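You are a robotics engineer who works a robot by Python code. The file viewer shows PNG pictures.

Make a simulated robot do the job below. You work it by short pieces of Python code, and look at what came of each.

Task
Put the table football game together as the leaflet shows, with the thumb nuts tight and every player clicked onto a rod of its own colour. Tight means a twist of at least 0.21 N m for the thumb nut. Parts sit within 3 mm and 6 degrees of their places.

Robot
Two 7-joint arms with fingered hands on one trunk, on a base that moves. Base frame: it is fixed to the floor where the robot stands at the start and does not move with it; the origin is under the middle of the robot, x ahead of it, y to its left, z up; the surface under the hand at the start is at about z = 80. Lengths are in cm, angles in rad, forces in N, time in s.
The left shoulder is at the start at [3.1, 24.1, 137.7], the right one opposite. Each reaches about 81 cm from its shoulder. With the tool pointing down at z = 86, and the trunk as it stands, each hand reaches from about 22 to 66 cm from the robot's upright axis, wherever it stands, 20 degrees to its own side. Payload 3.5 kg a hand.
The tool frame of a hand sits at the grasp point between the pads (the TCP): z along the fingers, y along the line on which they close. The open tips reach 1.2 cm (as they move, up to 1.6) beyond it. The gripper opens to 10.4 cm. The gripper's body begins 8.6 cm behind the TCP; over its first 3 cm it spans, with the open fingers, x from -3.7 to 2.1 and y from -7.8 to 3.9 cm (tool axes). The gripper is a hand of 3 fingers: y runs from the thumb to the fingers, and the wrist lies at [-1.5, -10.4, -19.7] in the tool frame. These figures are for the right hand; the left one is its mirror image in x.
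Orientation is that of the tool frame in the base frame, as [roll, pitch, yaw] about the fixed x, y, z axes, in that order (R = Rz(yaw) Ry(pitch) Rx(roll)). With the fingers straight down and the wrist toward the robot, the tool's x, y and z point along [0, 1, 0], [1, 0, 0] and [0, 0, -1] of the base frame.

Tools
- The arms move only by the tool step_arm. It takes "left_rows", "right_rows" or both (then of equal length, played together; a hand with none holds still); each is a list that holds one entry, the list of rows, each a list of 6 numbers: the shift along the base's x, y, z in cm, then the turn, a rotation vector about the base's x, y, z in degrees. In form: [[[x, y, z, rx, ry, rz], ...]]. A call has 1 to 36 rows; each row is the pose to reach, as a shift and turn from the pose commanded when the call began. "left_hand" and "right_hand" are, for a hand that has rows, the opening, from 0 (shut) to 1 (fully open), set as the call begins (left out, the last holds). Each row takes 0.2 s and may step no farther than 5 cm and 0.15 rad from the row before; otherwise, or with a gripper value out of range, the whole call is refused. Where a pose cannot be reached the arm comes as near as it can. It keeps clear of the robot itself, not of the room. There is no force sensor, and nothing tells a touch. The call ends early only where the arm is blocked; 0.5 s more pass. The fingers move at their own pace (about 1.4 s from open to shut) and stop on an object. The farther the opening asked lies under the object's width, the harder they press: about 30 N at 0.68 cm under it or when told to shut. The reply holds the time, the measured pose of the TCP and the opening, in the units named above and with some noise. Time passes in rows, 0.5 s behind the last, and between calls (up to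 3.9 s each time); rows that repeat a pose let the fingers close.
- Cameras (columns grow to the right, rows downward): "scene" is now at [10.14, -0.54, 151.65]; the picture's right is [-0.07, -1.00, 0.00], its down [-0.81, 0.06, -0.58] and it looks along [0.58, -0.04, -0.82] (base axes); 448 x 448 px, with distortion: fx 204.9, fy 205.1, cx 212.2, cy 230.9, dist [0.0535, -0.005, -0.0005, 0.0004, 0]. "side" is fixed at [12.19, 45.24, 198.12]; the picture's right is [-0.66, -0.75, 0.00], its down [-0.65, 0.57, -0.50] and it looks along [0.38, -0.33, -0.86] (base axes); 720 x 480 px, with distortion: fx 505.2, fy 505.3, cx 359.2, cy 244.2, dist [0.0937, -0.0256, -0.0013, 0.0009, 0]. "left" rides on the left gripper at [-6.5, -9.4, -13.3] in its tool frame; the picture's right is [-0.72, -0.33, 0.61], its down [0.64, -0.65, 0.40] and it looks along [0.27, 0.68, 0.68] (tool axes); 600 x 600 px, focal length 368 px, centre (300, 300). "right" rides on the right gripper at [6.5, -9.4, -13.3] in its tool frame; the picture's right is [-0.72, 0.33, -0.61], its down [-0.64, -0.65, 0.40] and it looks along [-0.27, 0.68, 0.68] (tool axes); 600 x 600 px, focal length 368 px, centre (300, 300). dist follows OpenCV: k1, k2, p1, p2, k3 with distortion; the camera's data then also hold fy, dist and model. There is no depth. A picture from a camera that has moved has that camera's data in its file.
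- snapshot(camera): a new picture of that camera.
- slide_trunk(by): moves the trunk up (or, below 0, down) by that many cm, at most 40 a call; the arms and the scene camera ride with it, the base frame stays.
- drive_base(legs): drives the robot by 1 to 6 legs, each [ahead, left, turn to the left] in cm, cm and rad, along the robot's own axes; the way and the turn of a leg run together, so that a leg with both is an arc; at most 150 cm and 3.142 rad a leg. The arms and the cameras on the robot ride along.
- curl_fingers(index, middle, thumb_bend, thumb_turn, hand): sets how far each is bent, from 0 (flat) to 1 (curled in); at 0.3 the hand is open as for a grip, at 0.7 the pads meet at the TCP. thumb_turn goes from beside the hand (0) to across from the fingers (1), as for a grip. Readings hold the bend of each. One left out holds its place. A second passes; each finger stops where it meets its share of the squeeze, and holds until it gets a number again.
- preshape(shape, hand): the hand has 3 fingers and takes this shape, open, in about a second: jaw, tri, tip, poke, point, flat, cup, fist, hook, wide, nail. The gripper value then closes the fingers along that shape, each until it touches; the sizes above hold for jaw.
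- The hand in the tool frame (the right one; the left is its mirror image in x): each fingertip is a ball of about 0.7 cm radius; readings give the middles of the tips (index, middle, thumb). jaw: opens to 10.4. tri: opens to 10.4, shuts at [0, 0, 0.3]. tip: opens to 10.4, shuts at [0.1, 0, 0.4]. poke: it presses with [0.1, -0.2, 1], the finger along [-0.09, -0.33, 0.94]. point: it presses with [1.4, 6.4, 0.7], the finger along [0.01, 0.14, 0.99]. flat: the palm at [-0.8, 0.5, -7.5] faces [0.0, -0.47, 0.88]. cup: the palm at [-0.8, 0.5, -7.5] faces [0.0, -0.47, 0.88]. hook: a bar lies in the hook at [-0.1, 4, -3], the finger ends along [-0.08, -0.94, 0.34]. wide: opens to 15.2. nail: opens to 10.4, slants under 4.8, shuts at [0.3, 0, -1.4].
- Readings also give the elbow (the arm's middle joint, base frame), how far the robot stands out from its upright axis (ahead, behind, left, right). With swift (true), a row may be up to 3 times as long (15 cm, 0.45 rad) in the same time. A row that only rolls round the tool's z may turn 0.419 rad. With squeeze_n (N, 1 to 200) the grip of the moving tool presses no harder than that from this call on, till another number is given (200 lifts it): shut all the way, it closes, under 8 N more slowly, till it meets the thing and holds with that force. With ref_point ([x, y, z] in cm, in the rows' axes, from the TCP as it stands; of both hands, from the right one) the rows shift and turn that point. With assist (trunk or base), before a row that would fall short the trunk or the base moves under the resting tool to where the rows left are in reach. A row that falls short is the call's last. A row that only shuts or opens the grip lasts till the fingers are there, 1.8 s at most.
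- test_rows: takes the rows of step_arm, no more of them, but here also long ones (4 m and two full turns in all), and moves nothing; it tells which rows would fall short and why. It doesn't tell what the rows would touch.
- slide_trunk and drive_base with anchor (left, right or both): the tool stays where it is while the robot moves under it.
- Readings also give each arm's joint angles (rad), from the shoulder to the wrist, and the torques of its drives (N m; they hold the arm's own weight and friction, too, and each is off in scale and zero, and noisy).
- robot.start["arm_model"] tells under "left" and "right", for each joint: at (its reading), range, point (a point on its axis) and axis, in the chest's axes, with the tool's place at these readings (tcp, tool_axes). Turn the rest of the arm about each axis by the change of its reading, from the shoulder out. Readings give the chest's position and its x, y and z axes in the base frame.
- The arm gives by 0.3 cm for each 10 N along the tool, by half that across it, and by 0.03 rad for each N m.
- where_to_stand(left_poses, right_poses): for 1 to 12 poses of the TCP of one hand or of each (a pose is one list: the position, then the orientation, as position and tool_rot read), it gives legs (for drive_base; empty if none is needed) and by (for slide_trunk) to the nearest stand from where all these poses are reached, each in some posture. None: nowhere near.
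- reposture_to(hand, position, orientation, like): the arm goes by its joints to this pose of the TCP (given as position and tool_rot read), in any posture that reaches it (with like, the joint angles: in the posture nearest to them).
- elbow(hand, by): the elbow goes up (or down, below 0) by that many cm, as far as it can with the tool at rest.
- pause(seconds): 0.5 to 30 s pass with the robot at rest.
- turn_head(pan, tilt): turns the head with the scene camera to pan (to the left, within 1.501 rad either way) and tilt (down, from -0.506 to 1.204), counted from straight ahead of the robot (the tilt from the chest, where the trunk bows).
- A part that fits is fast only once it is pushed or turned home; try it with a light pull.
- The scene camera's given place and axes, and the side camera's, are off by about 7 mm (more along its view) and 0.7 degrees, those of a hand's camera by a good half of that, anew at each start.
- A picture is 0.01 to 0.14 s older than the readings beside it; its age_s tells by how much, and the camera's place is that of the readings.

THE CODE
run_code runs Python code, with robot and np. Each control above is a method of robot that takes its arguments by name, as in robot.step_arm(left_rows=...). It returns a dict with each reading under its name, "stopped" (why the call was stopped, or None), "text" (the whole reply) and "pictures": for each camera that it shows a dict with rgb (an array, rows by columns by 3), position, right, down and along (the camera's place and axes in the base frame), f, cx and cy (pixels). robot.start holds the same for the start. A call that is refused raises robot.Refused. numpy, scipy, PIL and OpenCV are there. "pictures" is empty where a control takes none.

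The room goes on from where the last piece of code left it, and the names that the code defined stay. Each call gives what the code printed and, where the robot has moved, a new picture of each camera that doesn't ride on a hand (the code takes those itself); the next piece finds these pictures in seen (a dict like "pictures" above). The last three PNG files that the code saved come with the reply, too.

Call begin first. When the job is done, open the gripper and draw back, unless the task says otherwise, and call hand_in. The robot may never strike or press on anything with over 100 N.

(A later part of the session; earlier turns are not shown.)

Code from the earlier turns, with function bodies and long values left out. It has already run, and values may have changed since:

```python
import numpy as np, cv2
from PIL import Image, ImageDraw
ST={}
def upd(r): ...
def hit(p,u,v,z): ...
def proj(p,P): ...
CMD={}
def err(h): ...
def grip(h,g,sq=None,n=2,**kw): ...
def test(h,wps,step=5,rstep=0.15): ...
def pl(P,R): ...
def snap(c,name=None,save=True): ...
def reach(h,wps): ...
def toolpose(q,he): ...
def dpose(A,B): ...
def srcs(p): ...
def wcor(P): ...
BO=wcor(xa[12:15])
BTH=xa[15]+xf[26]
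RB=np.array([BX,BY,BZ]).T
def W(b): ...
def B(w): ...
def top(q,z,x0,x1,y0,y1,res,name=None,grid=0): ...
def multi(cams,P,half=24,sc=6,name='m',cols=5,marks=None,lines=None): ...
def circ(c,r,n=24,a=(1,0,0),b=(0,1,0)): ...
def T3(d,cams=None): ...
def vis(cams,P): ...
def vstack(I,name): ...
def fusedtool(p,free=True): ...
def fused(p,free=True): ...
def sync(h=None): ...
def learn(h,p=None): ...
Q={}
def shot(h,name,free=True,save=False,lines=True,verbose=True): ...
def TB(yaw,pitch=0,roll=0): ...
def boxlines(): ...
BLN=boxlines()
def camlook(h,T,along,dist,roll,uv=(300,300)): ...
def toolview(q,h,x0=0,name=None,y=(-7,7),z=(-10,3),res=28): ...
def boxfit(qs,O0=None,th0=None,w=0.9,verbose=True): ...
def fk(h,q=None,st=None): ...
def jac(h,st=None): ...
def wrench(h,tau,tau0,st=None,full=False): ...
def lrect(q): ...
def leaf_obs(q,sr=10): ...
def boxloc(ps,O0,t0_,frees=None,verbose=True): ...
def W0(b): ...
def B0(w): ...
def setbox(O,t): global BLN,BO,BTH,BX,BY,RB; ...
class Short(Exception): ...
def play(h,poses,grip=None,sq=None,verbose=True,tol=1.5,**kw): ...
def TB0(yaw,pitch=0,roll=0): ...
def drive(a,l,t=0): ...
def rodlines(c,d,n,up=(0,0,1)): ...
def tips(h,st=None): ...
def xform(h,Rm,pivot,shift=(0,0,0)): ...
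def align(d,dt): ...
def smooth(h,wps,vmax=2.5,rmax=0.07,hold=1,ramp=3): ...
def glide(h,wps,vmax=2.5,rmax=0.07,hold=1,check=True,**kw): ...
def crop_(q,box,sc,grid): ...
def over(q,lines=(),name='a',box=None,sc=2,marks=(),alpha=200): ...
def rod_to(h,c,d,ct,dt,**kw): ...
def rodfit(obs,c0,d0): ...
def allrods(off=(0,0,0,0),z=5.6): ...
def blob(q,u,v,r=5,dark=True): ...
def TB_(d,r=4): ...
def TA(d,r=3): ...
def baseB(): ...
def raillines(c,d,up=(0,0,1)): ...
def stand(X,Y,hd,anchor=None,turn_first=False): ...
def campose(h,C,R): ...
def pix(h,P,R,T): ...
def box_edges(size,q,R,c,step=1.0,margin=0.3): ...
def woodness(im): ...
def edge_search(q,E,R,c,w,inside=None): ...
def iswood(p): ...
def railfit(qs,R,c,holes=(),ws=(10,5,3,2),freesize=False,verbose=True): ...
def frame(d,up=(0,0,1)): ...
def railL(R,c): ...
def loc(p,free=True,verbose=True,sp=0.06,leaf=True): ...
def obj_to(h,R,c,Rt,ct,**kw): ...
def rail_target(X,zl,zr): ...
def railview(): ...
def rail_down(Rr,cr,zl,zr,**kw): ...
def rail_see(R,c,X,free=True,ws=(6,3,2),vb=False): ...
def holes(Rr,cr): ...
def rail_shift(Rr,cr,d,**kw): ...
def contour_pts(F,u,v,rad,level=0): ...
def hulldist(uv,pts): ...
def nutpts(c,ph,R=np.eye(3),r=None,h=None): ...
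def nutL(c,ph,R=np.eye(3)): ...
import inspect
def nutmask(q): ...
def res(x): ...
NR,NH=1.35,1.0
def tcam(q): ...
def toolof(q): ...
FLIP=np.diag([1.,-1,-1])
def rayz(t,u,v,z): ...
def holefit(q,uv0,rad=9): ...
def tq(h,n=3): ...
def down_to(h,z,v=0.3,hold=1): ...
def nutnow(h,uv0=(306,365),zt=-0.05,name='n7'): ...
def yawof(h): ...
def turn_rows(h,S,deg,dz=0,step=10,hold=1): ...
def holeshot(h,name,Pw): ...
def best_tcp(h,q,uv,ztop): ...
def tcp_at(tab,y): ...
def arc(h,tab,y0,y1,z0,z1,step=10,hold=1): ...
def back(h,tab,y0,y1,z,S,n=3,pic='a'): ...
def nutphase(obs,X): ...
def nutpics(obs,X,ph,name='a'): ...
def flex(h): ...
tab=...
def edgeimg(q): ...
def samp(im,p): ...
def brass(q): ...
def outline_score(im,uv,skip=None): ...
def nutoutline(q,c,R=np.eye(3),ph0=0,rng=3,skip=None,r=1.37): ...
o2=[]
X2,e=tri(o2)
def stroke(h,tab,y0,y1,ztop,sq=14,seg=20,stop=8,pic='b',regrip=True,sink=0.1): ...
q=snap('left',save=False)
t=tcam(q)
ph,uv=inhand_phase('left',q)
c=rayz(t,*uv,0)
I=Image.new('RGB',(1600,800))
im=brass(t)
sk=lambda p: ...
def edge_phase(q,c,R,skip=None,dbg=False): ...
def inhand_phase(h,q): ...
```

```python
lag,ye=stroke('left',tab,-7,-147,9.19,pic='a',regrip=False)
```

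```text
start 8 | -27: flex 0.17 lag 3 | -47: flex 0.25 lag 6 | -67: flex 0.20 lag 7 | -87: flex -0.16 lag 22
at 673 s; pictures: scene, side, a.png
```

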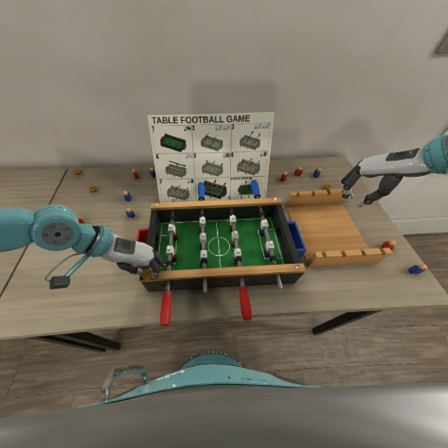

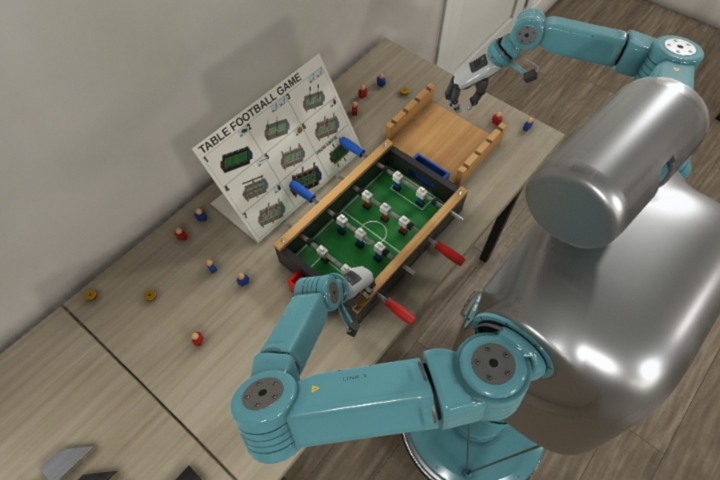

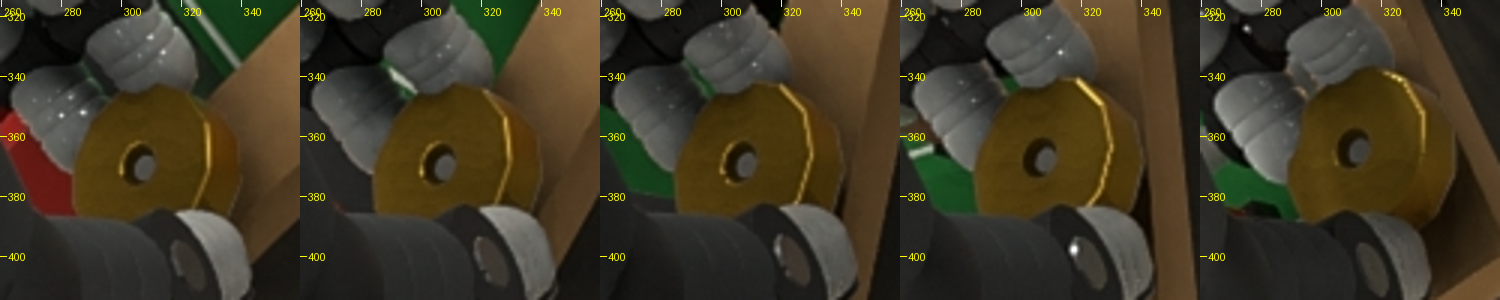

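```python
def back(h,tab,y0,y1,z,S,n=2):
    grip(h,0.37,n=4,verbose=False)
    ys=np.linspace(y0,y1,n);phs=[];qs=[]
    for k in range(n):
        if k: play(h,arc(h,tab,ys[k-1],ys[k],z,z,step=15,hold=2),verbose=False)
        q=shot(h,'m%d'%k,verbose=False);phs.append(edge_phase(q,S,RB));qs.append(q)
    zc=sum(c*np.exp(2j*np.pi*p/30) for p,c in phs);ph=(np.angle(zc)/2/np.pi*30)%30
    print('phases',np.round(phs,2).tolist(),'->',round(ph,1));return ph,qs
SFL=W([-12.42,19.79,9.15])
ph,qs=back('left',tab,-87,20,9.1,SFL,3)
y0=20+((ph-20-3+15)%30-15);print(y0)
lag,ye=stroke('left',tab,y0,y0-100,9.15,sq=28,seg=10,stop=22,pic='a',sink=0.05)
```

```text
phases [[5.84, 0.23], [5.75, 0.41], [7.37, 0.33]] -> 6.3
33.328211640014516
start 6 | 23: flex 0.18 lag 8 | 13: flex 0.29 lag 14 | 3: flex 0.38 lag 13 | -6: flex 0.15 lag 12 | -16: flex -0.99 lag 23
at 685 s; pictures: scene, side, a.png
```

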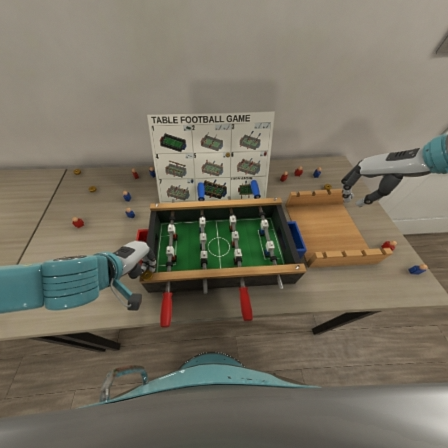

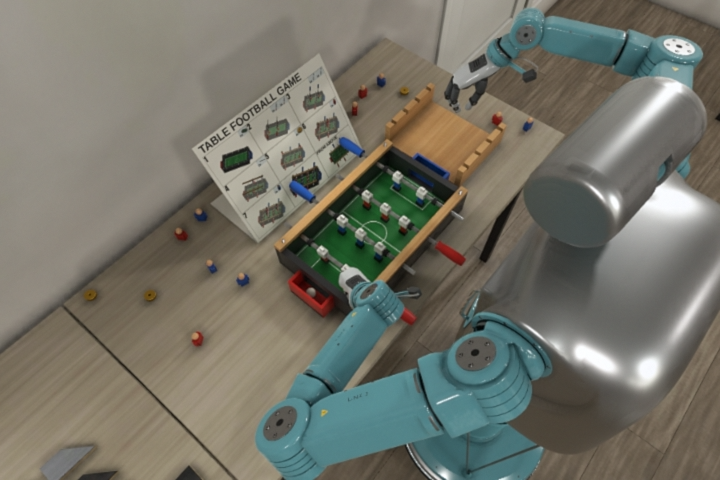

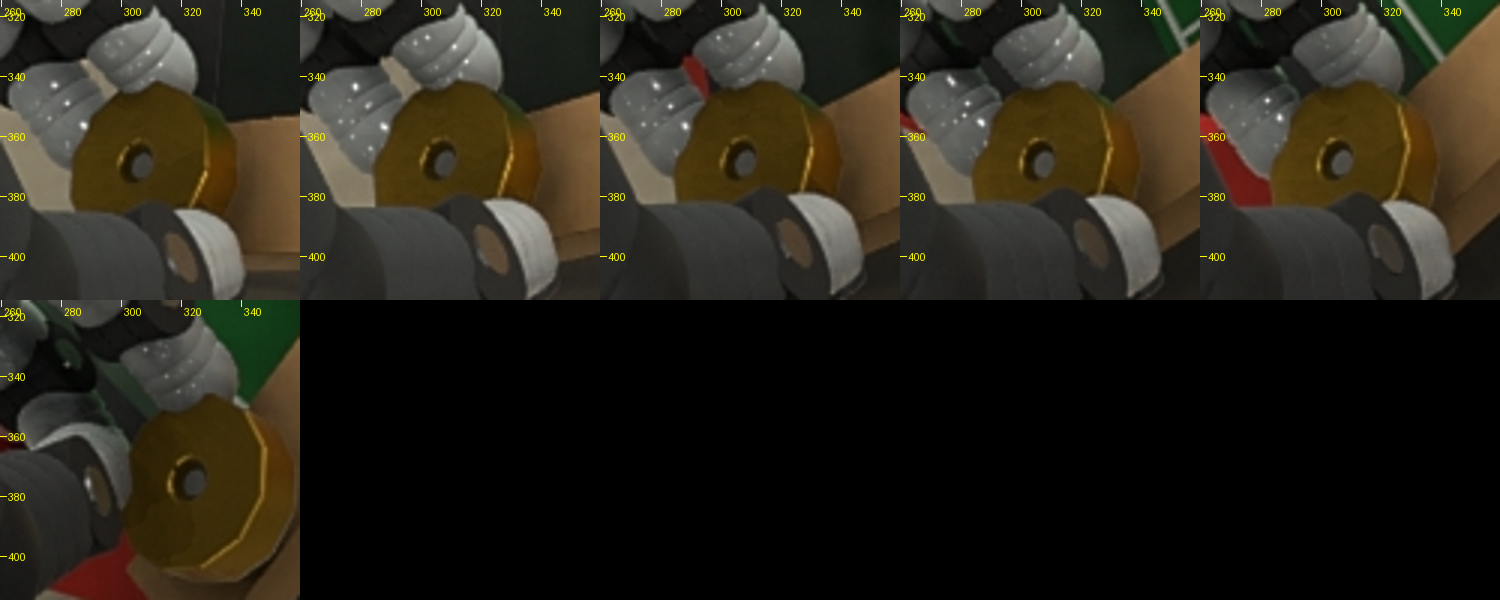

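```python
print(err('left'),ST['left_fingertips'])
grip('left',0.42,n=4)
print(err('left'))
down_to('left',12.5,0.8)
q=shot('left','m5')
print(edge_phase(q,SFL,RB))
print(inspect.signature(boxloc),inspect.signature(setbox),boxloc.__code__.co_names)
over(q,BLN+nutL(SFL,BTH+np.radians(7)),'a',sc=1.7)
```

```text
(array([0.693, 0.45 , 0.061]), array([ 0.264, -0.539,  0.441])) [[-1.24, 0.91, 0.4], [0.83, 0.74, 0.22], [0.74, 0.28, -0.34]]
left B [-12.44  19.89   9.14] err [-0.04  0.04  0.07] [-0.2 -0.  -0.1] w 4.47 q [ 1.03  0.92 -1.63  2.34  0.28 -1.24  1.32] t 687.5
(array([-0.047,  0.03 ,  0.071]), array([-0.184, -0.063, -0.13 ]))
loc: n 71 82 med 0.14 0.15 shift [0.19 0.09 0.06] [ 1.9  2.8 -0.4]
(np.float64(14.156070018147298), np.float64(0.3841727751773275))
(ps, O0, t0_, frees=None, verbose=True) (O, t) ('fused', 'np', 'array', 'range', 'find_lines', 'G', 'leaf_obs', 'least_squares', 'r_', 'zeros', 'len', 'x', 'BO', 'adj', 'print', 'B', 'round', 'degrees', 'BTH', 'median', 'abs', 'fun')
at 689 s; pictures: scene, side, a.png
```

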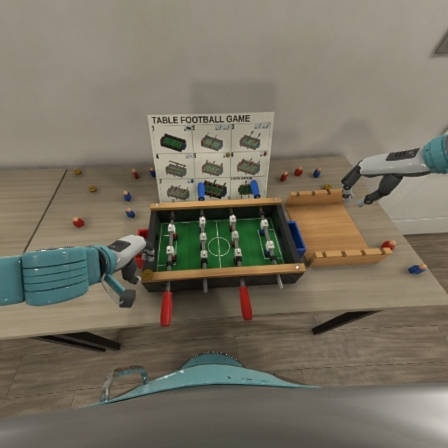

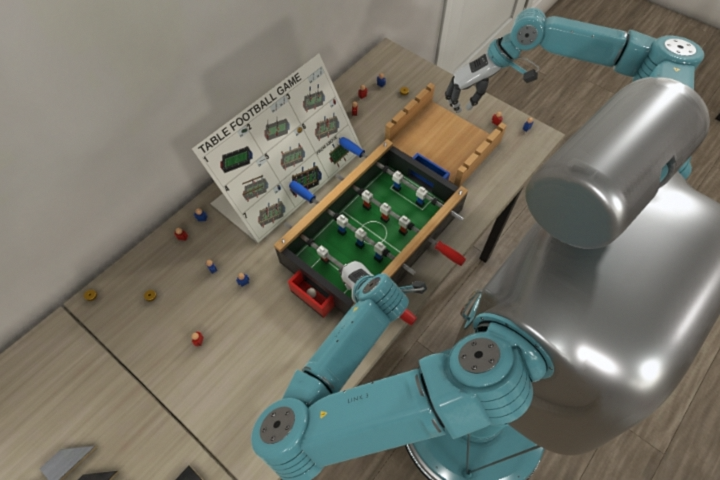

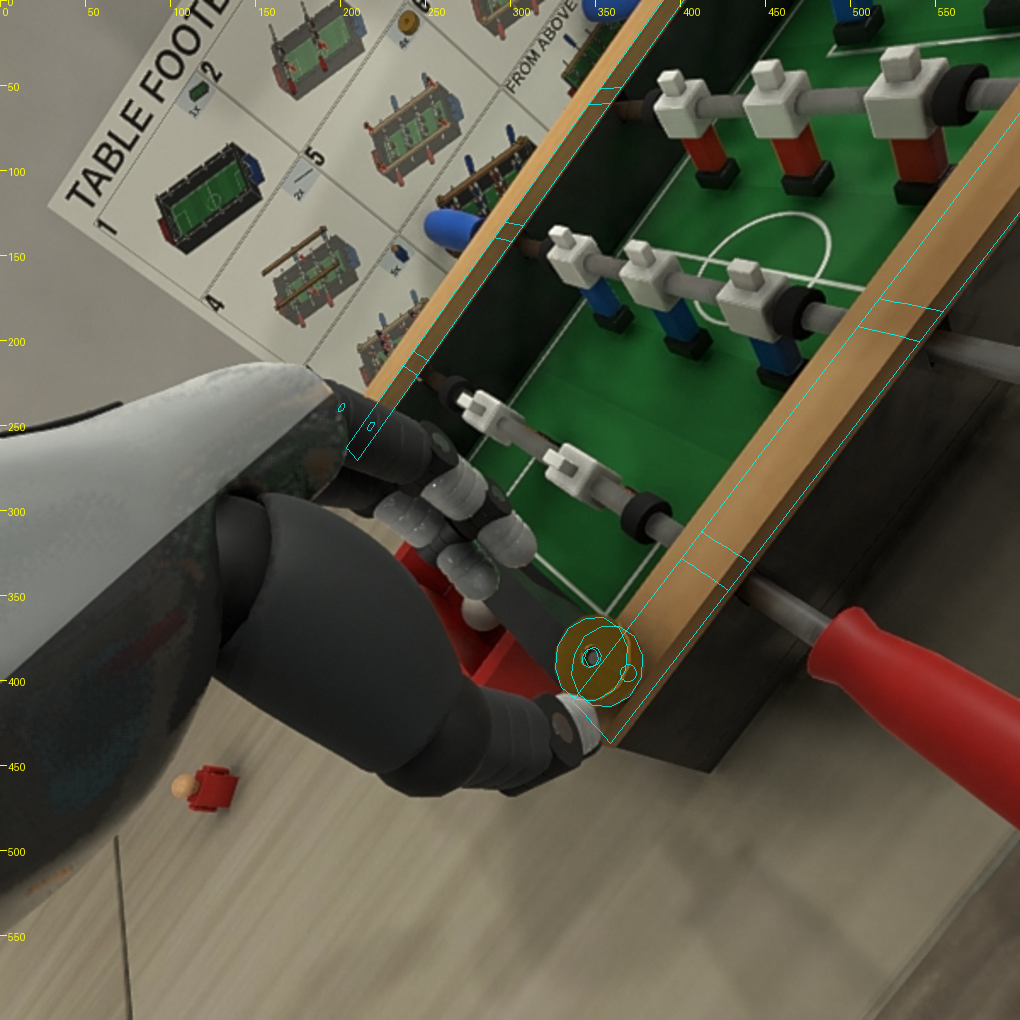

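```python
pr=snap('right',save=False);pl0=Q['m5']['raw']
r_=boxloc([pl0,pr],BO,BTH)
print(r_)
J=jac('left');print((J.T).round(3))
w=1/np.array([.15,.15,.08,.08,.05,.05,.03]);A=J.T*w[:,None];print(np.sqrt(np.diag(np.linalg.inv(A.T@A))))
print(np.linalg.pinv(A)[5]*w)
T=[];
for i in range(8): upd(robot.pause(seconds=0.5));T.append(ST['left_joint torques'])
print(np.array(T),np.std(T,0))
```

```text
.43], [34.25, -19.39, -7.72]], 'axis': [[0.0, -1.0, 0.0], [-0.9126, 0.0, -0.4089], [0.4046, -0.1443, -0.903], [0.1825, -0.9549, 0.2344], [0.4115, 0.2907, 0.8638], [0.2491, -0.9476, 0.2002], [0.6265, 0.0001, -0.7794]], 'slides': [False, False, False, False, False, False, False], 'tcp': [41.86, -17.88, -22.82], 'tool_axes': [[0.0, 1.0, 0.0001], [0.9995, 0.0, 0.0313], [0.0313, 0.0001, -0.9995]]}}, "right joints allow a turn about the tool's z of": [3.142, -2.618], "left joints allow a turn about the tool's z of": [4.363, -1.571], 'taken': '', 'left hand out of reach, approached as far as the arm can': 'row 4 (row 4: the arm is stretched; short by 1.8 cm and 0.017 rad)', 'right hand out of reach, approached as far as the arm can': 'row 1 (row 1: joint 4 at its end (1 is at the shoulder); short by 3.0 cm and 0.087 rad)', 'cut short': 'leg 1'}, 'cmd': {'left': (array([46.814, 14.88 , 94.35 ]), array([[ 0.158,  0.987,  0.   ],
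       [ 0.987, -0.158, -0.   ],
       [-0.   ,  0.   , -1.   ]])), 'right': (array([ 63.97 , -35.15 , 103.856]), array([[-0.794,  0.608, -0.   ],
       [ 0.608,  0.794,  0.   ],
       [-0.   , -0.   , -1.   ]]))}, 'cam': 'right', 'raw': {'position': array([ 53.09, -38.61, 116.96]), 'right': array([ 0.77 , -0.179,  0.613]), 'down': array([ 0.11 , -0.908, -0.404]), 'along': array([ 0.629,  0.378, -0.679]), 'f': 368.2, 'cx': 300.0, 'cy': 300.0, 'age_s': 0.104, 'rgb': array([[[ 19,  55,  25],
        [ 19,  56,  26],
        [ 17,  55,  24],
        ...,
        [135, 132, 126],
        [137, 134, 127],
        [136, 132, 125]],

       [[ 19,  57,  27],
        [ 18,  56,  25],
        [ 19,  57,  26],
        ...,
        [136, 133, 127],
        [135, 132, 125],
        [137, 134, 126]],

       [[ 19,  57,  26],
        [ 19,  57,  25],
        [ 19,  56,  24],
        ...,
        [135, 132, 126],
        [136, 133, 126],
        [135, 133, 125]],

       ...,

       [[107,  99,  84],
        [105,  97,  82],
        [104,  97,  82],
        ...,
        [114, 110, 104],
        [115, 110, 104],
        [114, 110, 105]],

       [[108,  99,  84],
        [106,  98,  84],
        [105,  98,  83],
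        ...,
        [115, 109, 104],
        [115, 109, 104],
        [117, 111, 107]],

       [[110, 101,  86],
        [107,  98,  85],
        [105,  97,  83],
        ...,
        [114, 109, 103],
        [115, 108, 104],
        [116, 109, 105]]], shape=(600, 600, 3), dtype=uint8), 'state': {'stopped': None, 'text': "time: 689.2\nleft_position: [46.75, 14.87, 94.36]\nleft_tool_rot: [3.138, 0.003, 1.41]\nleft_gripper_width: 4.47\nleft_shape: tri\nleft_bend: [0.53, 0.53, 0.52, 1.0]\nleft_fingertips: [[-0.78, 2.9, 0.36], [1.01, 2.88, 0.47], [-0.04, -3.05, 0.29]]\nleft_joint angles: [1.084, 0.942, -1.581, 2.417, 0.382, -1.302, 1.302]\nleft_joint torques: [8.87, 1.65, 3.48, 3.44, -0.61, -0.04, 0.01]\nleft_elbow: [28.58, 44.51, 117.17]\nright_position: [63.89, -35.18, 103.67]\nright_tool_rot: [-3.14, 0.003, 2.486]\nright_gripper_width: 0.95\nright_shape: jaw\nright_bend: [0.66, 0.66, 0.67, 1.0]\nright_fingertips: [[0.6, 1.19, 0.46], [-1.09, 1.18, 0.36], [0.01, -1.35, 0.27]]\nright_joint angles: [0.866, 1.332, -0.801, 1.768, 1.695, -1.023, -0.49]\nright_joint torques: [8.37, 7.57, 6.45, 0.58, 0.29, 0.47, 0.07]\nright_elbow: [32.69, -55.58, 122.68]\nleft joints allow a turn about the tool's z of: [4.363, -1.571]\ntrunk travel left (down, up): [-37.4, 38.0]\nrobot x, y, heading: [13.06, -4.49, 0.14]\nstands out: [51.1, 24.0, 52.9, 59.4]\nchest position: [16.11, -4.18, 128.09]\nchest axes: [[0.988, 0.135, -0.0756], [-0.1354, 0.9908, 0.0], [0.0749, 0.0102, 0.9971]]\nhead pan, tilt: [-0.07, 0.955]", 'time': 689.2, 'left_position': [46.75, 14.87, 94.36], 'left_tool_rot': [3.138, 0.003, 1.41], 'left_gripper_width': 4.47, 'left_shape': 'tri', 'left_bend': [0.53, 0.53, 0.52, 1.0], 'left_fingertips': [[-0.78, 2.9, 0.36], [1.01, 2.88, 0.47], [-0.04, -3.05, 0.29]], 'left_joint angles':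 [1.084, 0.942, -1.581, 2.417, 0.382, -1.302, 1.302], 'left_joint torques': [8.87, 1.65, 3.48, 3.44, -0.61, -0.04, 0.01], 'left_elbow': [28.58, 44.51, 117.17], 'right_position': [63.89, -35.18, 103.67], 'right_tool_rot': [-3.14, 0.003, 2.486], 'right_gripper_width': 0.95, 'right_shape': 'jaw', 'right_bend': [0.66, 0.66, 0.67, 1.0], 'right_fingertips': [[0.6, 1.19, 0.46], [-1.09, 1.18, 0.36], [0.01, -1.35, 0.27]], 'right_joint angles': [0.866, 1.332, -0.801, 1.768, 1.695, -1.023, -0.49], 'right_joint torques': [8.37, 7.57, 6.45, 0.58, 0.29, 0.47, 0.07], 'right_elbow': [32.69, -55.58, 122.68], 'trunk travel left (down, up)': [-37.4, 38.0], 'robot x, y, heading': [13.06, -4.49, 0.14], 'stands out': [51.1, 24.0, 52.9, 59.4], 'chest position': [16.11, -4.18, 128.09], 'chest axes': [[0.988, 0.135, -0.0756], [-0.1354, 0.9908, 0.0], [0.0749, 0.0102, 0.9971]], 'head pan, tilt': [-0.07, 0.955], 'arm_model': {'left': {'at': [0.93742, 0.38013, -0.48468, 1.99125, 0.50318, -2.00643, 0.64682], 'range': [[-1.15192, 2.96706], [-0.40143, 2.56563], [-2.56563, 2.56563], [0.03491, 2.51327], [-2.86234, 2.86234], [-2.00713, 2.00713], [-3.00197, 3.00197]], 'point': [[2.0, 17.35, 0.0], [2.0, 24.05, 0.0], [8.77, 27.41, -4.97], [26.48, 34.0, -14.82], [31.89, 29.6, -8.58], [37.56, 19.25, 6.23], [41.01, 19.25, 1.94]], 'axis': [[0.0, -1.0, 0.0], [0.5918, 0.0, 0.8061], [-0.7486, -0.371, 0.5496], [-0.0111, -0.8217, -0.5698], [-0.2997, 0.5464, -0.7821], [-0.4697, -0.798, -0.3776], [-0.6264, -0.0001, 0.7795]], 'slides': [False, False, False, False, False, False, False], 'tcp': [48.62, 17.74, -13.16], 'tool_axes': [[-0.0001, 1.0, 0.0], [0.9995, 0.0001, 0.0312], [0.0312, 0.0, -0.9995]]}, 'right': {'at': [0.42132, 0.14486, -0.26546, 2.28551, 0.07522, -1.99927, 0.32533], 'range': [[-1.15192, 2.96706], [-0.40143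, 2.56563], [-2.56563, 2.56563], [0.03491, 2.51327], [-2.86234, 2.86234], [-2.00713, 2.00713], [-3.00197, 3.00197]], 'point': [[2.0, -17.35, 0.0], [2.0, -24.05, 0.0], [5.66, -25.36, -8.17], [16.78, -27.66, -26.2], [23.01, -24.89, -19.79], [30.8, -19.39, -3.43], [34.25, -19.39, -7.72]], 'axis': [[0.0, -1.0, 0.0], [-0.9126, 0.0, -0.4089], [0.4046, -0.1443, -0.903], [0.1825, -0.9549, 0.2344], [0.4115, 0.2907, 0.8638], [0.2491, -0.9476, 0.2002], [0.6265, 0.0001, -0.7794]], 'slides': [False, False, False, False, False, False, False], 'tcp': [41.86, -17.88, -22.82], 'tool_axes': [[0.0, 1.0, 0.0001], [0.9995, 0.0, 0.0313], [0.0313, 0.0001, -0.9995]]}}, "right joints allow a turn about the tool's z of": [3.142, -2.618], "left joints allow a turn about the tool's z of": [4.363, -1.571], 'taken': '', 'left hand out of reach, approached as far as the arm can': 'row 4 (row 4: the arm is stretched; short by 1.8 cm and 0.017 rad)', 'right hand out of reach, approached as far as the arm can': 'row 1 (row 1: joint 4 at its end (1 is at the shoulder); short by 3.0 cm and 0.087 rad)', 'cut short': 'leg 1'}, 'cmd': {'left': (array([46.814, 14.88 , 94.35 ]), array([[ 0.158,  0.987,  0.   ],
       [ 0.987, -0.158, -0.   ],
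       [-0.   ,  0.   , -1.   ]])), 'right': (array([ 63.97 , -35.15 , 103.856]), array([[-0.794,  0.608, -0.   ],
       [ 0.608,  0.794,  0.   ],
       [-0.   , -0.   , -1.   ]]))}, 'cam': 'right'}}])
[[ 0.332  0.045  0.311  0.135 -0.991  0.   ]
 [ 0.018  0.448 -0.049  0.528  0.072  0.846]
 [ 0.307 -0.028  0.297 -0.384 -0.869  0.314]
 [-0.235 -0.277  0.172 -0.536 -0.067 -0.842]
 [-0.191 -0.036 -0.092 -0.211  0.976  0.057]
 [ 0.009 -0.217  0.04  -0.802 -0.14  -0.581]
 [ 0.006 -0.037  0.009 -0.595  0.097  0.798]]
[0.384 0.616 0.361 0.138 0.117 0.081]
[-0.026 -0.358 -0.075  0.077 -0.305 -0.964  1.064]
[[ 8.29  1.14  3.54  2.98 -0.67  0.01  0.07]
 [ 7.92  1.1   3.21  2.9  -0.62  0.07  0.17]
 [ 8.58  1.52  3.36  3.44 -0.67  0.    0.08]
 [ 7.96  1.71  3.14  3.24 -0.67  0.1   0.06]
 [ 8.17  1.49  3.42  3.22 -0.72  0.06  0.09]
 [ 7.92  1.59  3.55  3.07 -0.61 -0.02  0.01]
 [ 8.06  1.61  3.53  3.16 -0.69  0.02  0.04]
 [ 7.9   1.47  3.61  3.02 -0.67  0.09  0.07]] [0.223 0.206 0.16  0.161 0.033 0.042 0.043]
at 693 s; pictures: scene, side
```

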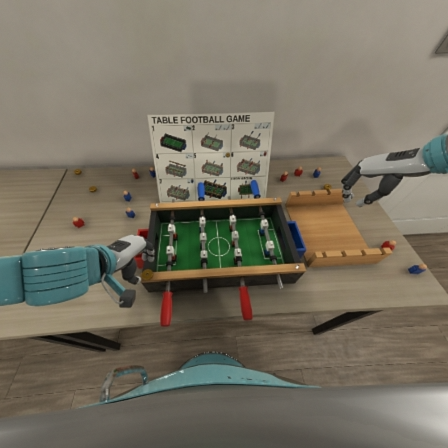

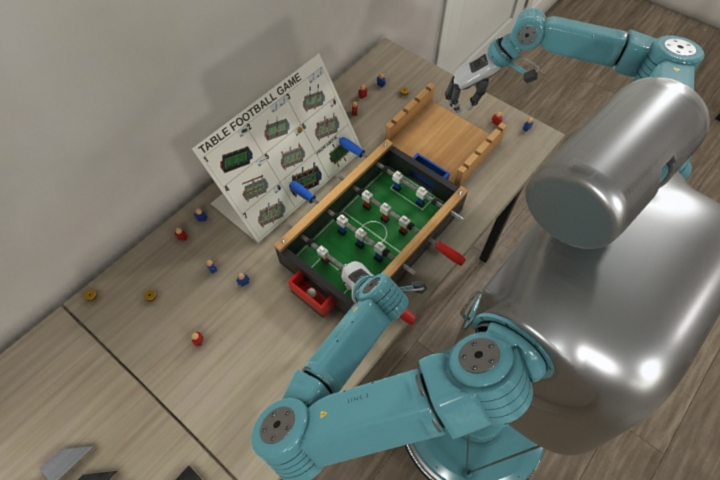

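```python
print(B(r_[0]).round(3),np.degrees(r_[1]-BTH).round(3))
O_,t_=r_[0],r_[1]
pl0=snap('left',save=False)
r_=boxloc([pl0,pr],BO,BTH)
```

```text
[-0.103 -0.018  0.   ] 0.273
box shift [-0.1  -0.02  0.  ] turn 0.28 n [73, 54] [82, 118] med 0.23
at 693 s; pictures: none, as the robot has not moved
```

```python
setbox(r_[0],r_[1]);print(BO,np.degrees(BTH))
q=shot('left','m5');SFL=W([-12.41,19.79,9.15]);print(edge_phase(q,SFL,RB))
def avgt(h,n=4):
    a=[];fx=[]
    for i in range(n):
        upd(robot.pause(seconds=0.5));a.append(ST[h+'_joint torques']);fx.append(flex(h))
    return np.mean(a,0),np.mean(fx)
def twist(h,tau,tau0):
    J=jac(h);w=1/np.array([.35,.35,.25,.25,.06,.06,.03]);A=np.vstack([J.T*w[:,None],np.c_[np.zeros((2,3)),np.eye(2)/0.04,np.zeros(2)]])
    x=np.linalg.lstsq(A,np.r_[(tau-tau0)*w,0,0],rcond=None)[0];return x
def twist_test(h,tab,y0,steps,ztop,g=0.145,sq=30,base=None):
    z=ztop-0.1;ys=[y0-s for s in steps]
    def pre():
        play(h,arc(h,tab,yawof(h),y0+6,z,z,hold=0)+arc(h,tab,y0+6,y0,z,z,step=3),verbose=False)
    if base is None:
        pre();base=[avgt(h)[0]];yp=y0
        for y in ys: play(h,arc(h,tab,yp,y,z,z,step=3),verbose=False);base.append(avgt(h)[0]);yp=y
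    pre();grip(h,g,sq=sq,n=5,verbose=False);t,f0=avgt(h);x=twist(h,t,base[0]);p0,_=inhand_phase(h,snap(h,save=False))
    print('grip w',ST[h+'_gripper_width'],'F',(x[:3]@RB).round(1),'Mz %.2f'%x[5],'dt7 %.2f'%(t-base[0])[6],'phase %.1f'%p0);yp=y0;ims=[];lag=0
    for k,y in enumerate(ys):
        play(h,arc(h,tab,yp,y,z,z,step=3),verbose=False);yp=y;t,f=avgt(h);x=twist(h,t,base[k+1]);q=snap(h,save=False);p,_=inhand_phase(h,q);lag+=(p-p0+7)%30-7;p0=p
        print(steps[k],'F',(x[:3]@RB).round(1),'Mz %.2f'%x[5],'dt7 %.2f'%(t-base[k+1])[6],'flex %.2f'%(f-f0),'lag %.1f'%lag)
        ims.append(over(q,[],None,box=(260,315,360,415) if h=='left' else (240,315,340,415),sc=3))
    I=Image.new('RGB',(300*len(ims),300));[I.paste(m,(300*i,0)) for i,m in enumerate(ims)];I.save('a.png')
    grip(h,0.37,n=4,verbose=False);return base
grip('left',0.37,n=2,verbose=False)
P=W([*tcp_at(tab,yawof('left')),9.05]);glide('left',[(P,CMD['left'][1])],vmax=0.8)
base=twist_test('left',tab,-19,[7,14,21,28],9.15)
q=shot('left','m5');print(edge_phase(q,SFL,RB))
```

```text
[61.631 -3.198 81.856] 7.868474385436623
loc: n 72 82 med 0.09 0.04 shift [ 0.03  0.02 -0.01] [1.3 0.7 1.2]
(np.float64(14.264824467231202), np.float64(0.3843035155833215))
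left B [-12.29  19.81   9.11] err [ 0.11 -0.05  0.06] [-0.2 -0.  -0.1] w 3.8 q [ 1.04  0.92 -1.64  2.35  0.28 -1.24  1.34] t 695.7
grip w 1.94 F [ 1.  -1.6  0.2] Mz -0.02 dt7 0.04 phase 2.6
7 F [ 0.1 -1.5 -0.7] Mz -0.05 dt7 0.01 flex 0.16 lag 6.0
14 F [ 0.4 -1.  -2.7] Mz -0.21 dt7 -0.16 flex 0.19 lag 11.4
21 F [-0.5 -2.3 -0.1] Mz -0.31 dt7 -0.16 flex -0.06 lag 13.9
28 F [-4.6 -3.7  0.9] Mz 0.04 dt7 0.24 flex -0.65 lag 18.2
loc: n 17 67 med 0.08 0.04 shift [ 0.06  0.03 -0.  ] [1.4 0.9 0.2]
(np.float64(3.9276844620113742), np.float64(0.44986005645586885))
at 731 s; pictures: scene, side, a.png
```

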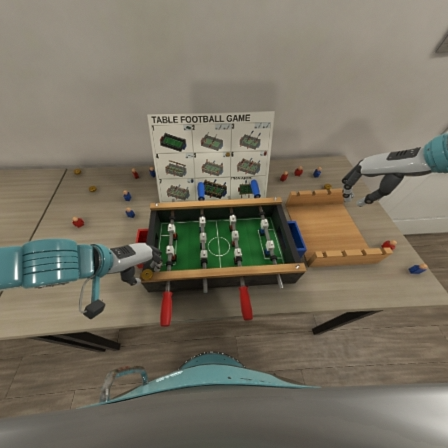

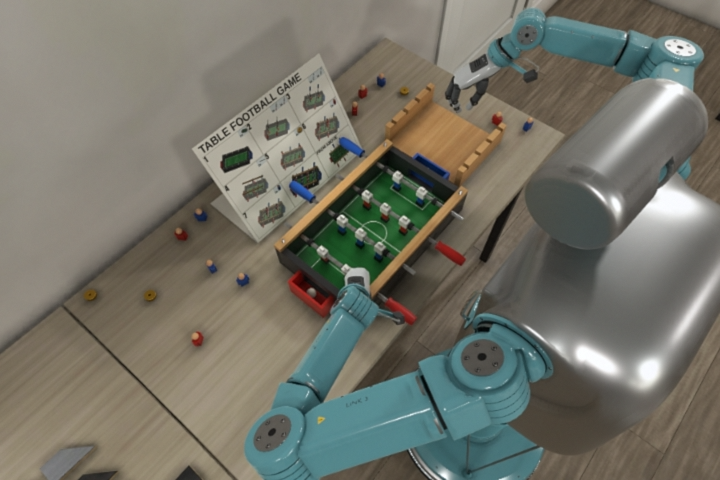

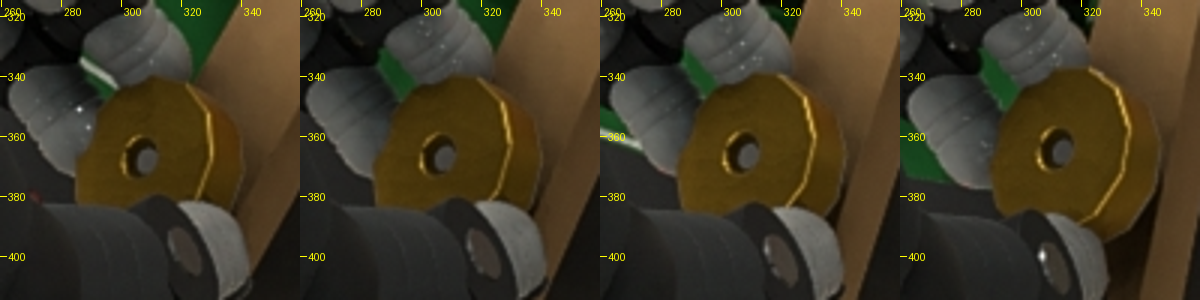

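```python
def twist_test(h,tab,y0,steps,ztop,g=0.145,sq=30,base=None,n=2,S=None):
    z=ztop-0.1;ys=[y0-s for s in steps]
    def pre():
        play(h,arc(h,tab,yawof(h),y0+6,z,z,hold=0)+arc(h,tab,y0+6,y0,z,z,step=3),verbose=False)
    def now(n):
        a=[ST[h+'_joint torques']];fx=[flex(h)]
        for i in range(n-1):
            if n>3: upd(robot.pause(seconds=0.5))
            else: snap(h,save=False)
            a.append(ST[h+'_joint torques']);fx.append(flex(h))
        return np.mean(a,0),np.mean(fx)
    if base is None:
        pre();base=[now(5)[0]];yp=y0
        for y in ys: play(h,arc(h,tab,yp,y,z,z,step=4,hold=0),verbose=False);base.append(now(5)[0]);yp=y
    pre();grip(h,g,sq=sq,n=5,verbose=False);t,f0=now(5);x=twist(h,t,base[0]);p0,_=inhand_phase(h,snap(h,save=False))
    print('grip w',ST[h+'_gripper_width'],'F',(x[:3]@RB).round(1),'Mz %.2f'%x[5],'dt7 %.2f'%(t-base[0])[6],'phase %.1f'%p0);yp=y0;lag=0
    ims=[over(snap(h,save=False),[],None,box=(260,315,360,415) if h=='left' else (240,315,340,415),sc=3)]
    for k,y in enumerate(ys):
        play(h,arc(h,tab,yp,y,z,z,step=4,hold=0),verbose=False);yp=y;t,f=now(n);x=twist(h,t,base[k+1]);q=snap(h,save=False);p,_=inhand_phase(h,q);lag+=(p-p0+7)%30-7;p0=p
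        print(steps[k],'F',(x[:3]@RB).round(1),'Mz %.2f'%x[5],'dt7 %.2f'%(t-base[k+1])[6],'flex %.2f'%(f-f0),'lag %.1f'%lag)
        ims.append(over(q,[],None,box=(260,315,360,415) if h=='left' else (240,315,340,415),sc=3))
    I=Image.new('RGB',(300*len(ims),300));[I.paste(m,(300*i,0)) for i,m in enumerate(ims)];I.save('a.png')
    grip(h,0.37,n=4,verbose=False)
    if S is not None: q=shot(h,'m5',verbose=False);print('nut phase',np.round(edge_phase(q,S,RB),2))
    return base
a=snap('left',save=False)['state'];b=snap('left',save=False)['state'];print(a['left_joint torques'],b['left_joint torques'],a['time'],b['time'])
base=twist_test('left',tab,-29,[12,21],9.15,g=0.11,sq=45,S=SFL,n=1)
```

```text
[8.53, 1.57, 3.4, 2.86, -0.36, 0.29, 0.07] [8.53, 1.57, 3.4, 2.86, -0.36, 0.29, 0.07] 730.8 730.8
grip w 1.85 F [ 2.5 -0.7  1.5] Mz 0.05 dt7 0.06 phase 4.7
12 F [ 0.2 -3.2  1.8] Mz -0.13 dt7 0.03 flex 0.23 lag 8.7
21 F [ 1.4 -2.8  1.5] Mz -0.27 dt7 -0.14 flex 0.54 lag 17.9
nut phase [3.46 0.42]
at 749 s; pictures: scene, side, a.png
```

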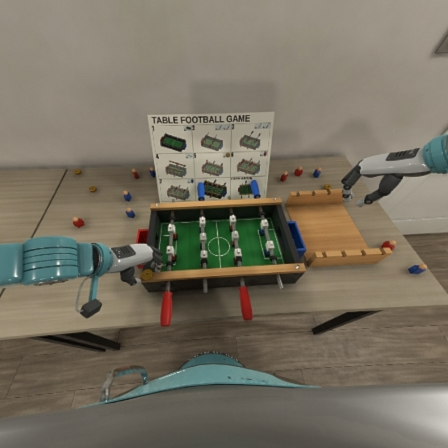

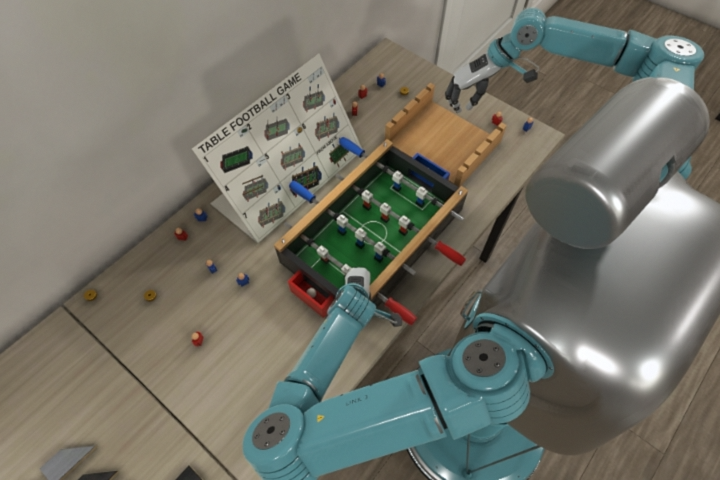

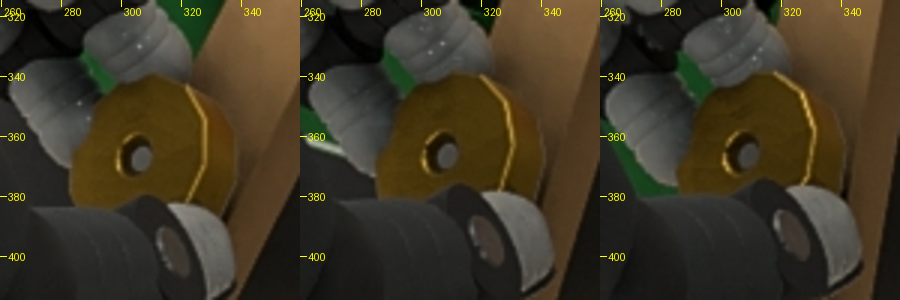

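```python
base=twist_test('left',tab,-30,[18,26,33],9.15,g=0.11,sq=45,S=SFL,n=1)
```

```text
grip w 1.61 F [-1.8 -0.   0.5] Mz -0.01 dt7 0.01 phase 4.1
18 F [-3.9 -0.5  2.5] Mz -0.23 dt7 -0.08 flex 0.38 lag 16.6
26 F [-2.9 -1.4  1.4] Mz -0.46 dt7 -0.25 flex 0.50 lag 21.5
33 F [-1.3 -2.3 -2.1] Mz -0.42 dt7 -0.26 flex 0.28 lag 17.9
nut phase [20.54  0.4 ]
at 773 s; pictures: scene, side, a.png
```

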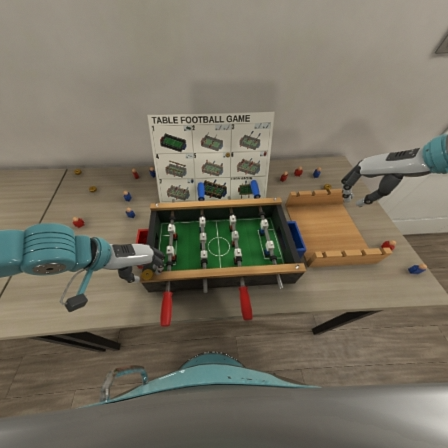

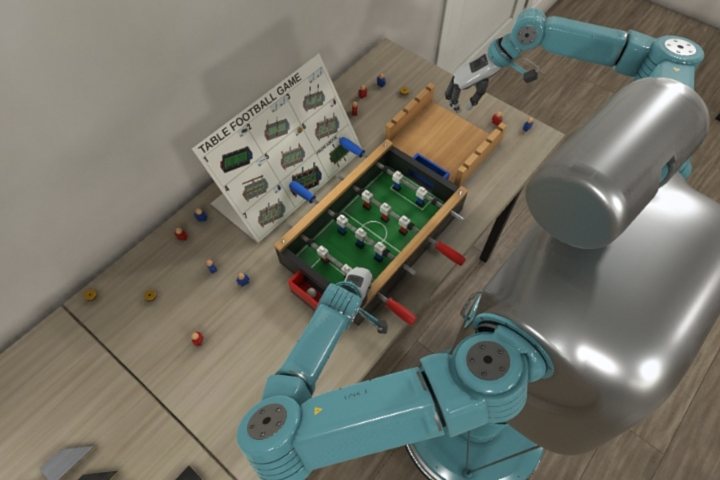

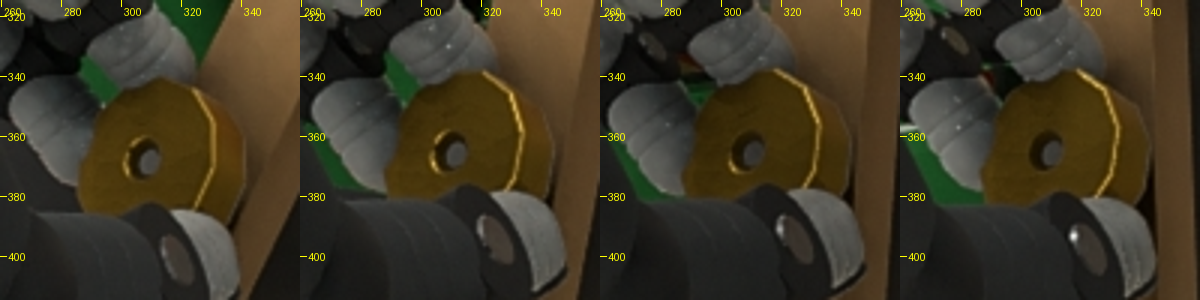

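```python
down_to('left',20,2.0)
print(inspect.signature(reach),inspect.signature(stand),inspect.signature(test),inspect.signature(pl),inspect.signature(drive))
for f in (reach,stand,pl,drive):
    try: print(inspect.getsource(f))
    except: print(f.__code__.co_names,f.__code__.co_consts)
print(baseB(),ST['chest position'],ST['stands out'])
for tgt in ([30.5,49.3,-0.5],[41.5,58.7,-0.5],[38,26.5,1],[37.5,33.5,1]):
  for y in (-20,10):
    r=robot.where_to_stand(left_poses=[pl(W(tgt),TB(y))]);print(tgt,y,r['text'][:200])
```

```text
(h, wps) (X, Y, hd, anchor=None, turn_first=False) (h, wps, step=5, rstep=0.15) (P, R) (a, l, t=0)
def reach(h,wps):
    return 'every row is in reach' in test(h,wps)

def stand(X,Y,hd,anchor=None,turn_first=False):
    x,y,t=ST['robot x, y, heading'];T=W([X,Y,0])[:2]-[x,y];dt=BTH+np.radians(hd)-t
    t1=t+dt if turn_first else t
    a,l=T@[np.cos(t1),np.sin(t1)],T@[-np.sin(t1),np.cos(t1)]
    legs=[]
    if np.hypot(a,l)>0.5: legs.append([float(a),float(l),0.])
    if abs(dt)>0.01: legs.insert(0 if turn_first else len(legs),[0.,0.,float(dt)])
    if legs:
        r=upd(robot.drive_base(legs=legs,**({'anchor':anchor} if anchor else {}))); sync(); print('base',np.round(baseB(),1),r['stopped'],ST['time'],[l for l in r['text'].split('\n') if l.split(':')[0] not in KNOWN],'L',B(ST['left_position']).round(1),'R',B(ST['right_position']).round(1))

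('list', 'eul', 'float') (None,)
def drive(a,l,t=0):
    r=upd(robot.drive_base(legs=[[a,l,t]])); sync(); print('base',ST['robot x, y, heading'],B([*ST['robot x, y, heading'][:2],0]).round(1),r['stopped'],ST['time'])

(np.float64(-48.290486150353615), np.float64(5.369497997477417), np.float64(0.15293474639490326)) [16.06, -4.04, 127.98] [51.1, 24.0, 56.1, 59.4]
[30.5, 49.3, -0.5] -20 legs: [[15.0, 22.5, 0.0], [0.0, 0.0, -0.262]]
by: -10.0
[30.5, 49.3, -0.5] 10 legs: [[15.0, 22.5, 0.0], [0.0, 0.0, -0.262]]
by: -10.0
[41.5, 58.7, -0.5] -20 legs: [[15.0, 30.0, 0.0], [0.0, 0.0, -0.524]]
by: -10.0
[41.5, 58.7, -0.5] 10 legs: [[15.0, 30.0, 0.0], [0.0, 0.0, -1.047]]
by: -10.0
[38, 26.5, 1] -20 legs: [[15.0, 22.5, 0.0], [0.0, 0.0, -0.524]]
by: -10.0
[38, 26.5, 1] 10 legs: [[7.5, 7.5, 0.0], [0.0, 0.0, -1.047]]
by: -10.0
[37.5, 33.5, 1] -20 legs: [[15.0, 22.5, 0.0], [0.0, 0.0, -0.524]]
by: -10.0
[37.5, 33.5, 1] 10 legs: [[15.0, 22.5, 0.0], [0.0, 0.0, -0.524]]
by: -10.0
at 775 s; pictures: scene, side
```

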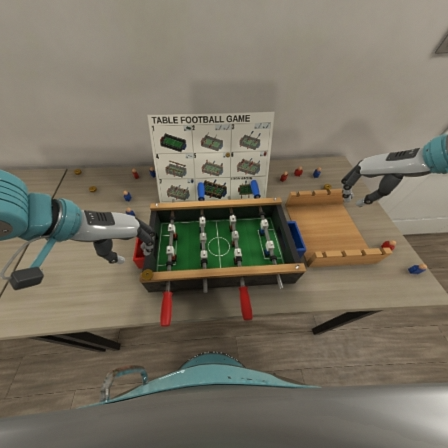

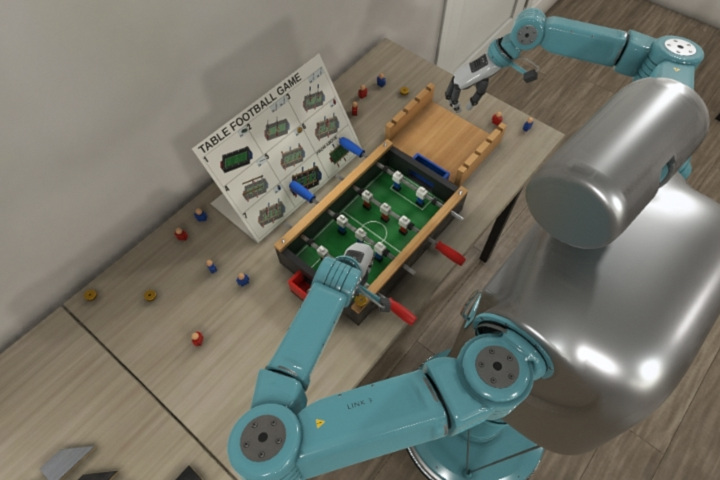

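```python
s=snap('scene',save=False)
Image.fromarray(s['rgb']).crop((0,280,448,420)).resize((1792,560),Image.BICUBIC).save('a.png')
for uv in ((120,344),(118,349),(92,350),(314,331),(214,353),(185,365),(245,365)):
    print(uv,B(hit(s,*uv,0)).round(1))
```

```text
(120, 344) [-14.5  58.6 -81.9]
(118, 349) [-17.   59.2 -81.9]
(92, 350) [-16.1  74.1 -81.9]
(314, 331) [-15.9 -60.  -81.9]
(214, 353) [-23.6   2.7 -81.9]
(185, 365) [-28.1  19.7 -81.9]
(245, 365) [-30.5 -14.5 -81.9]
at 775 s; pictures: a.png
```

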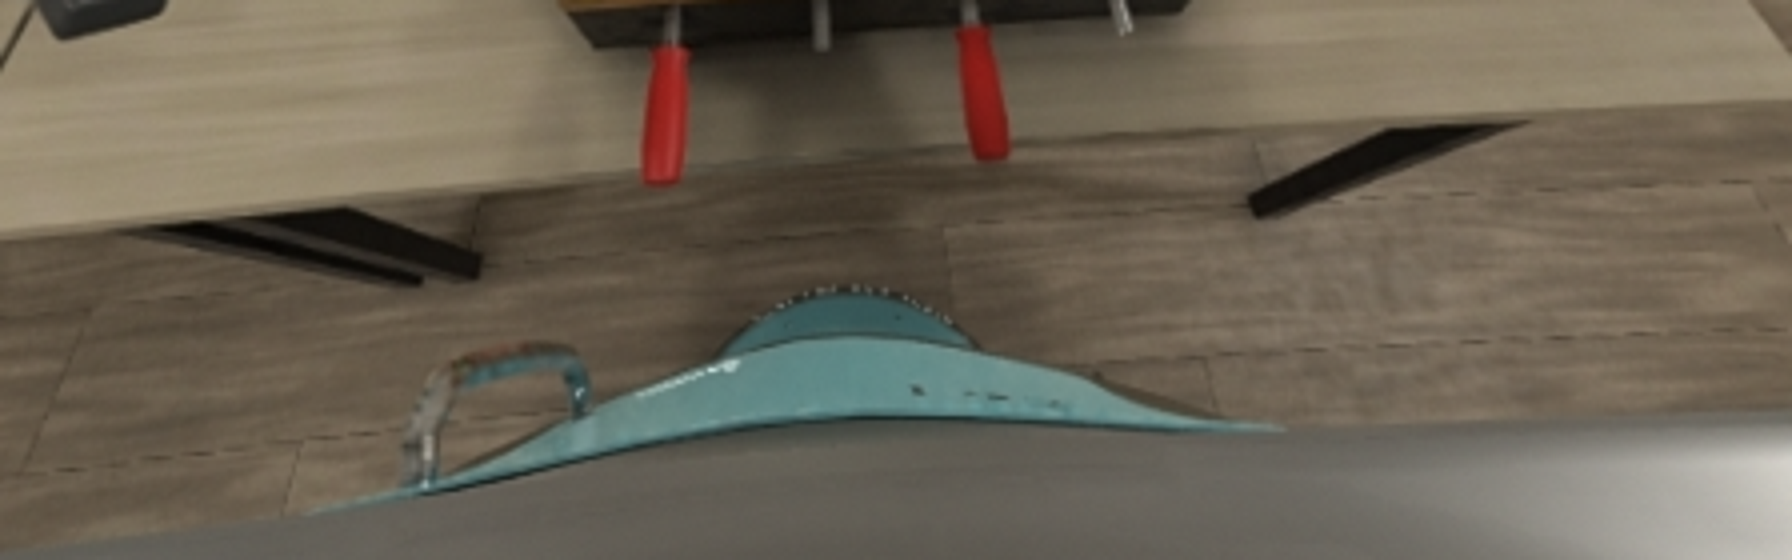

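```python
def swd(h,Pb,R,X,Y,hd,zc):
    s=1 if h=='left' else -1;fw=3.1+2+(127.9-zc)*0.2
    c,sn=np.cos(np.radians(hd)),np.sin(np.radians(hd));sh=np.array([X+fw*c-s*24.05*sn,Y+fw*sn+s*24.05*c,zc-BO[2]])
    wr=np.array(Pb)+RB.T@R@np.array([1.5*s,-10.4,-19.7]);return round(float(np.linalg.norm(wr-sh)),1)
print(swd('left',[12.38,19.79,9.5],TB(-140),*baseB(),127.9),swd('left',[12.38,19.79,9.5],TB(-130),*baseB(),127.9))
for st in ((-45,31,-35,127.9),(-45,38,-45,127.9),(-45,38,-45,118),(-45,42,-60,118),(-45,44,-60,113),(-45,30,-45,118),(-45,25,-55,118)):
    print(st,'N2',swd('left',[30.5,49.3,-.5],TB(5),*st),'N3',swd('left',[41.5,58.7,-.5],TB(10),*st),'BL',[swd('left',[12.38,19.79,9.5],TB(y),*st) for y in (30,-30,-90,-150,-180)])
stand(-46,34,-45)
```

```text
66.9 65.7
(-45, 31, -35, 127.9) N2 54.2 N3 64.8 BL [46.7, 41.4, 47.6, 57.3, 60.3]
(-45, 38, -45, 127.9) N2 51.9 N3 61.9 BL [47.7, 41.6, 46.9, 56.7, 60.0]
(-45, 38, -45, 118) N2 46.2 N3 57.2 BL [43.2, 36.7, 42.4, 52.7, 56.1]
(-45, 42, -60, 118) N2 44.1 N3 55.3 BL [40.2, 33.6, 39.4, 49.6, 53.0]
(-45, 44, -60, 113) N2 41.9 N3 53.3 BL [40.2, 33.3, 38.9, 49.3, 52.8]
(-45, 30, -45, 118) N2 46.9 N3 58.9 BL [37.2, 32.1, 39.3, 49.2, 52.0]
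(-45, 25, -55, 118) N2 47.7 N3 60.5 BL [30.2, 27.1, 35.9, 44.9, 46.9]
base [-45.5  33.5 -45.2] None 779.3 [] L [-10.2  18.7  19.9] R [-39.8 -25.2  21.9]
at 779 s; pictures: scene, side
```

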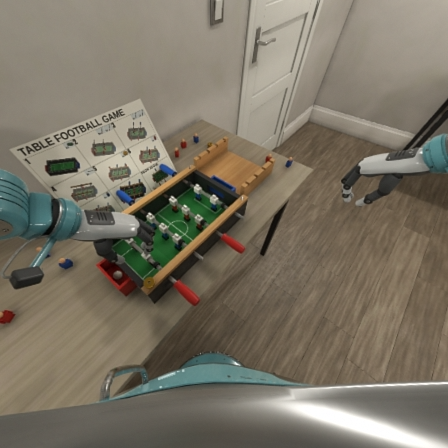

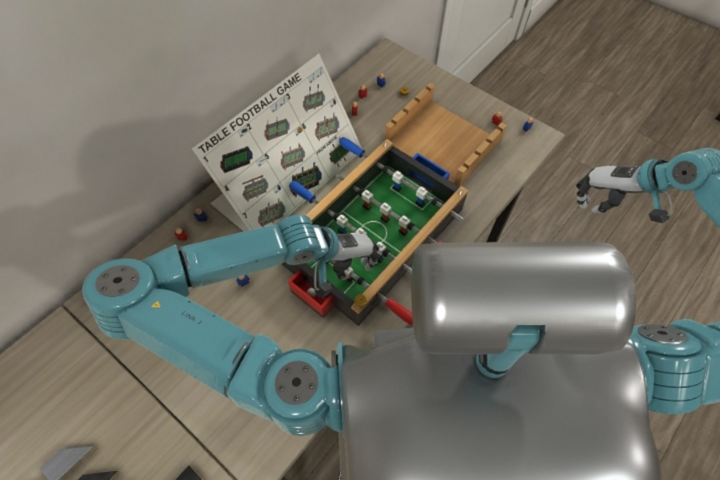

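```python
glide('left',[(W([8,36,20]),TB(-70)),(W([29,50,12]),TB(-45))],vmax=3.5,rmax=0.12,hold=2)
qa=shot('left','p0')
glide('left',[(W([30.5,49.3,7]),TB(5))],vmax=3.5,rmax=0.12,hold=2)
qb=shot('left','p1')
I=Image.new('RGB',(1600,800));I.paste(Image.fromarray(qa['rgb']).resize((800,800)),(0,0));I.paste(Image.fromarray(qb['rgb']).resize((800,800)),(800,0));I.save('a.png')
multi([('p0',qa),('p1',qb)],W([30.5,49.3,-0.38]),half=45,sc=6,name='b')
```

```text
left B [29.15 50.06 12.22] err [0.15 0.06 0.22] [-0.1 -0.1 -0.2] w 4.03 q [ 1.44  1.53 -1.89  1.19  2.27 -0.52 -0.75] t 784.3
loc: nothing
left B [30.57 49.17  6.85] err [ 0.07 -0.13 -0.15] [-0.1 -0.1 -0.1] w 4.03 q [ 1.35  1.39 -1.92  1.33  0.85 -0.61  1.41] t 786.8
loc: nothing
at 787 s; pictures: scene, side, a.png, b.png
```

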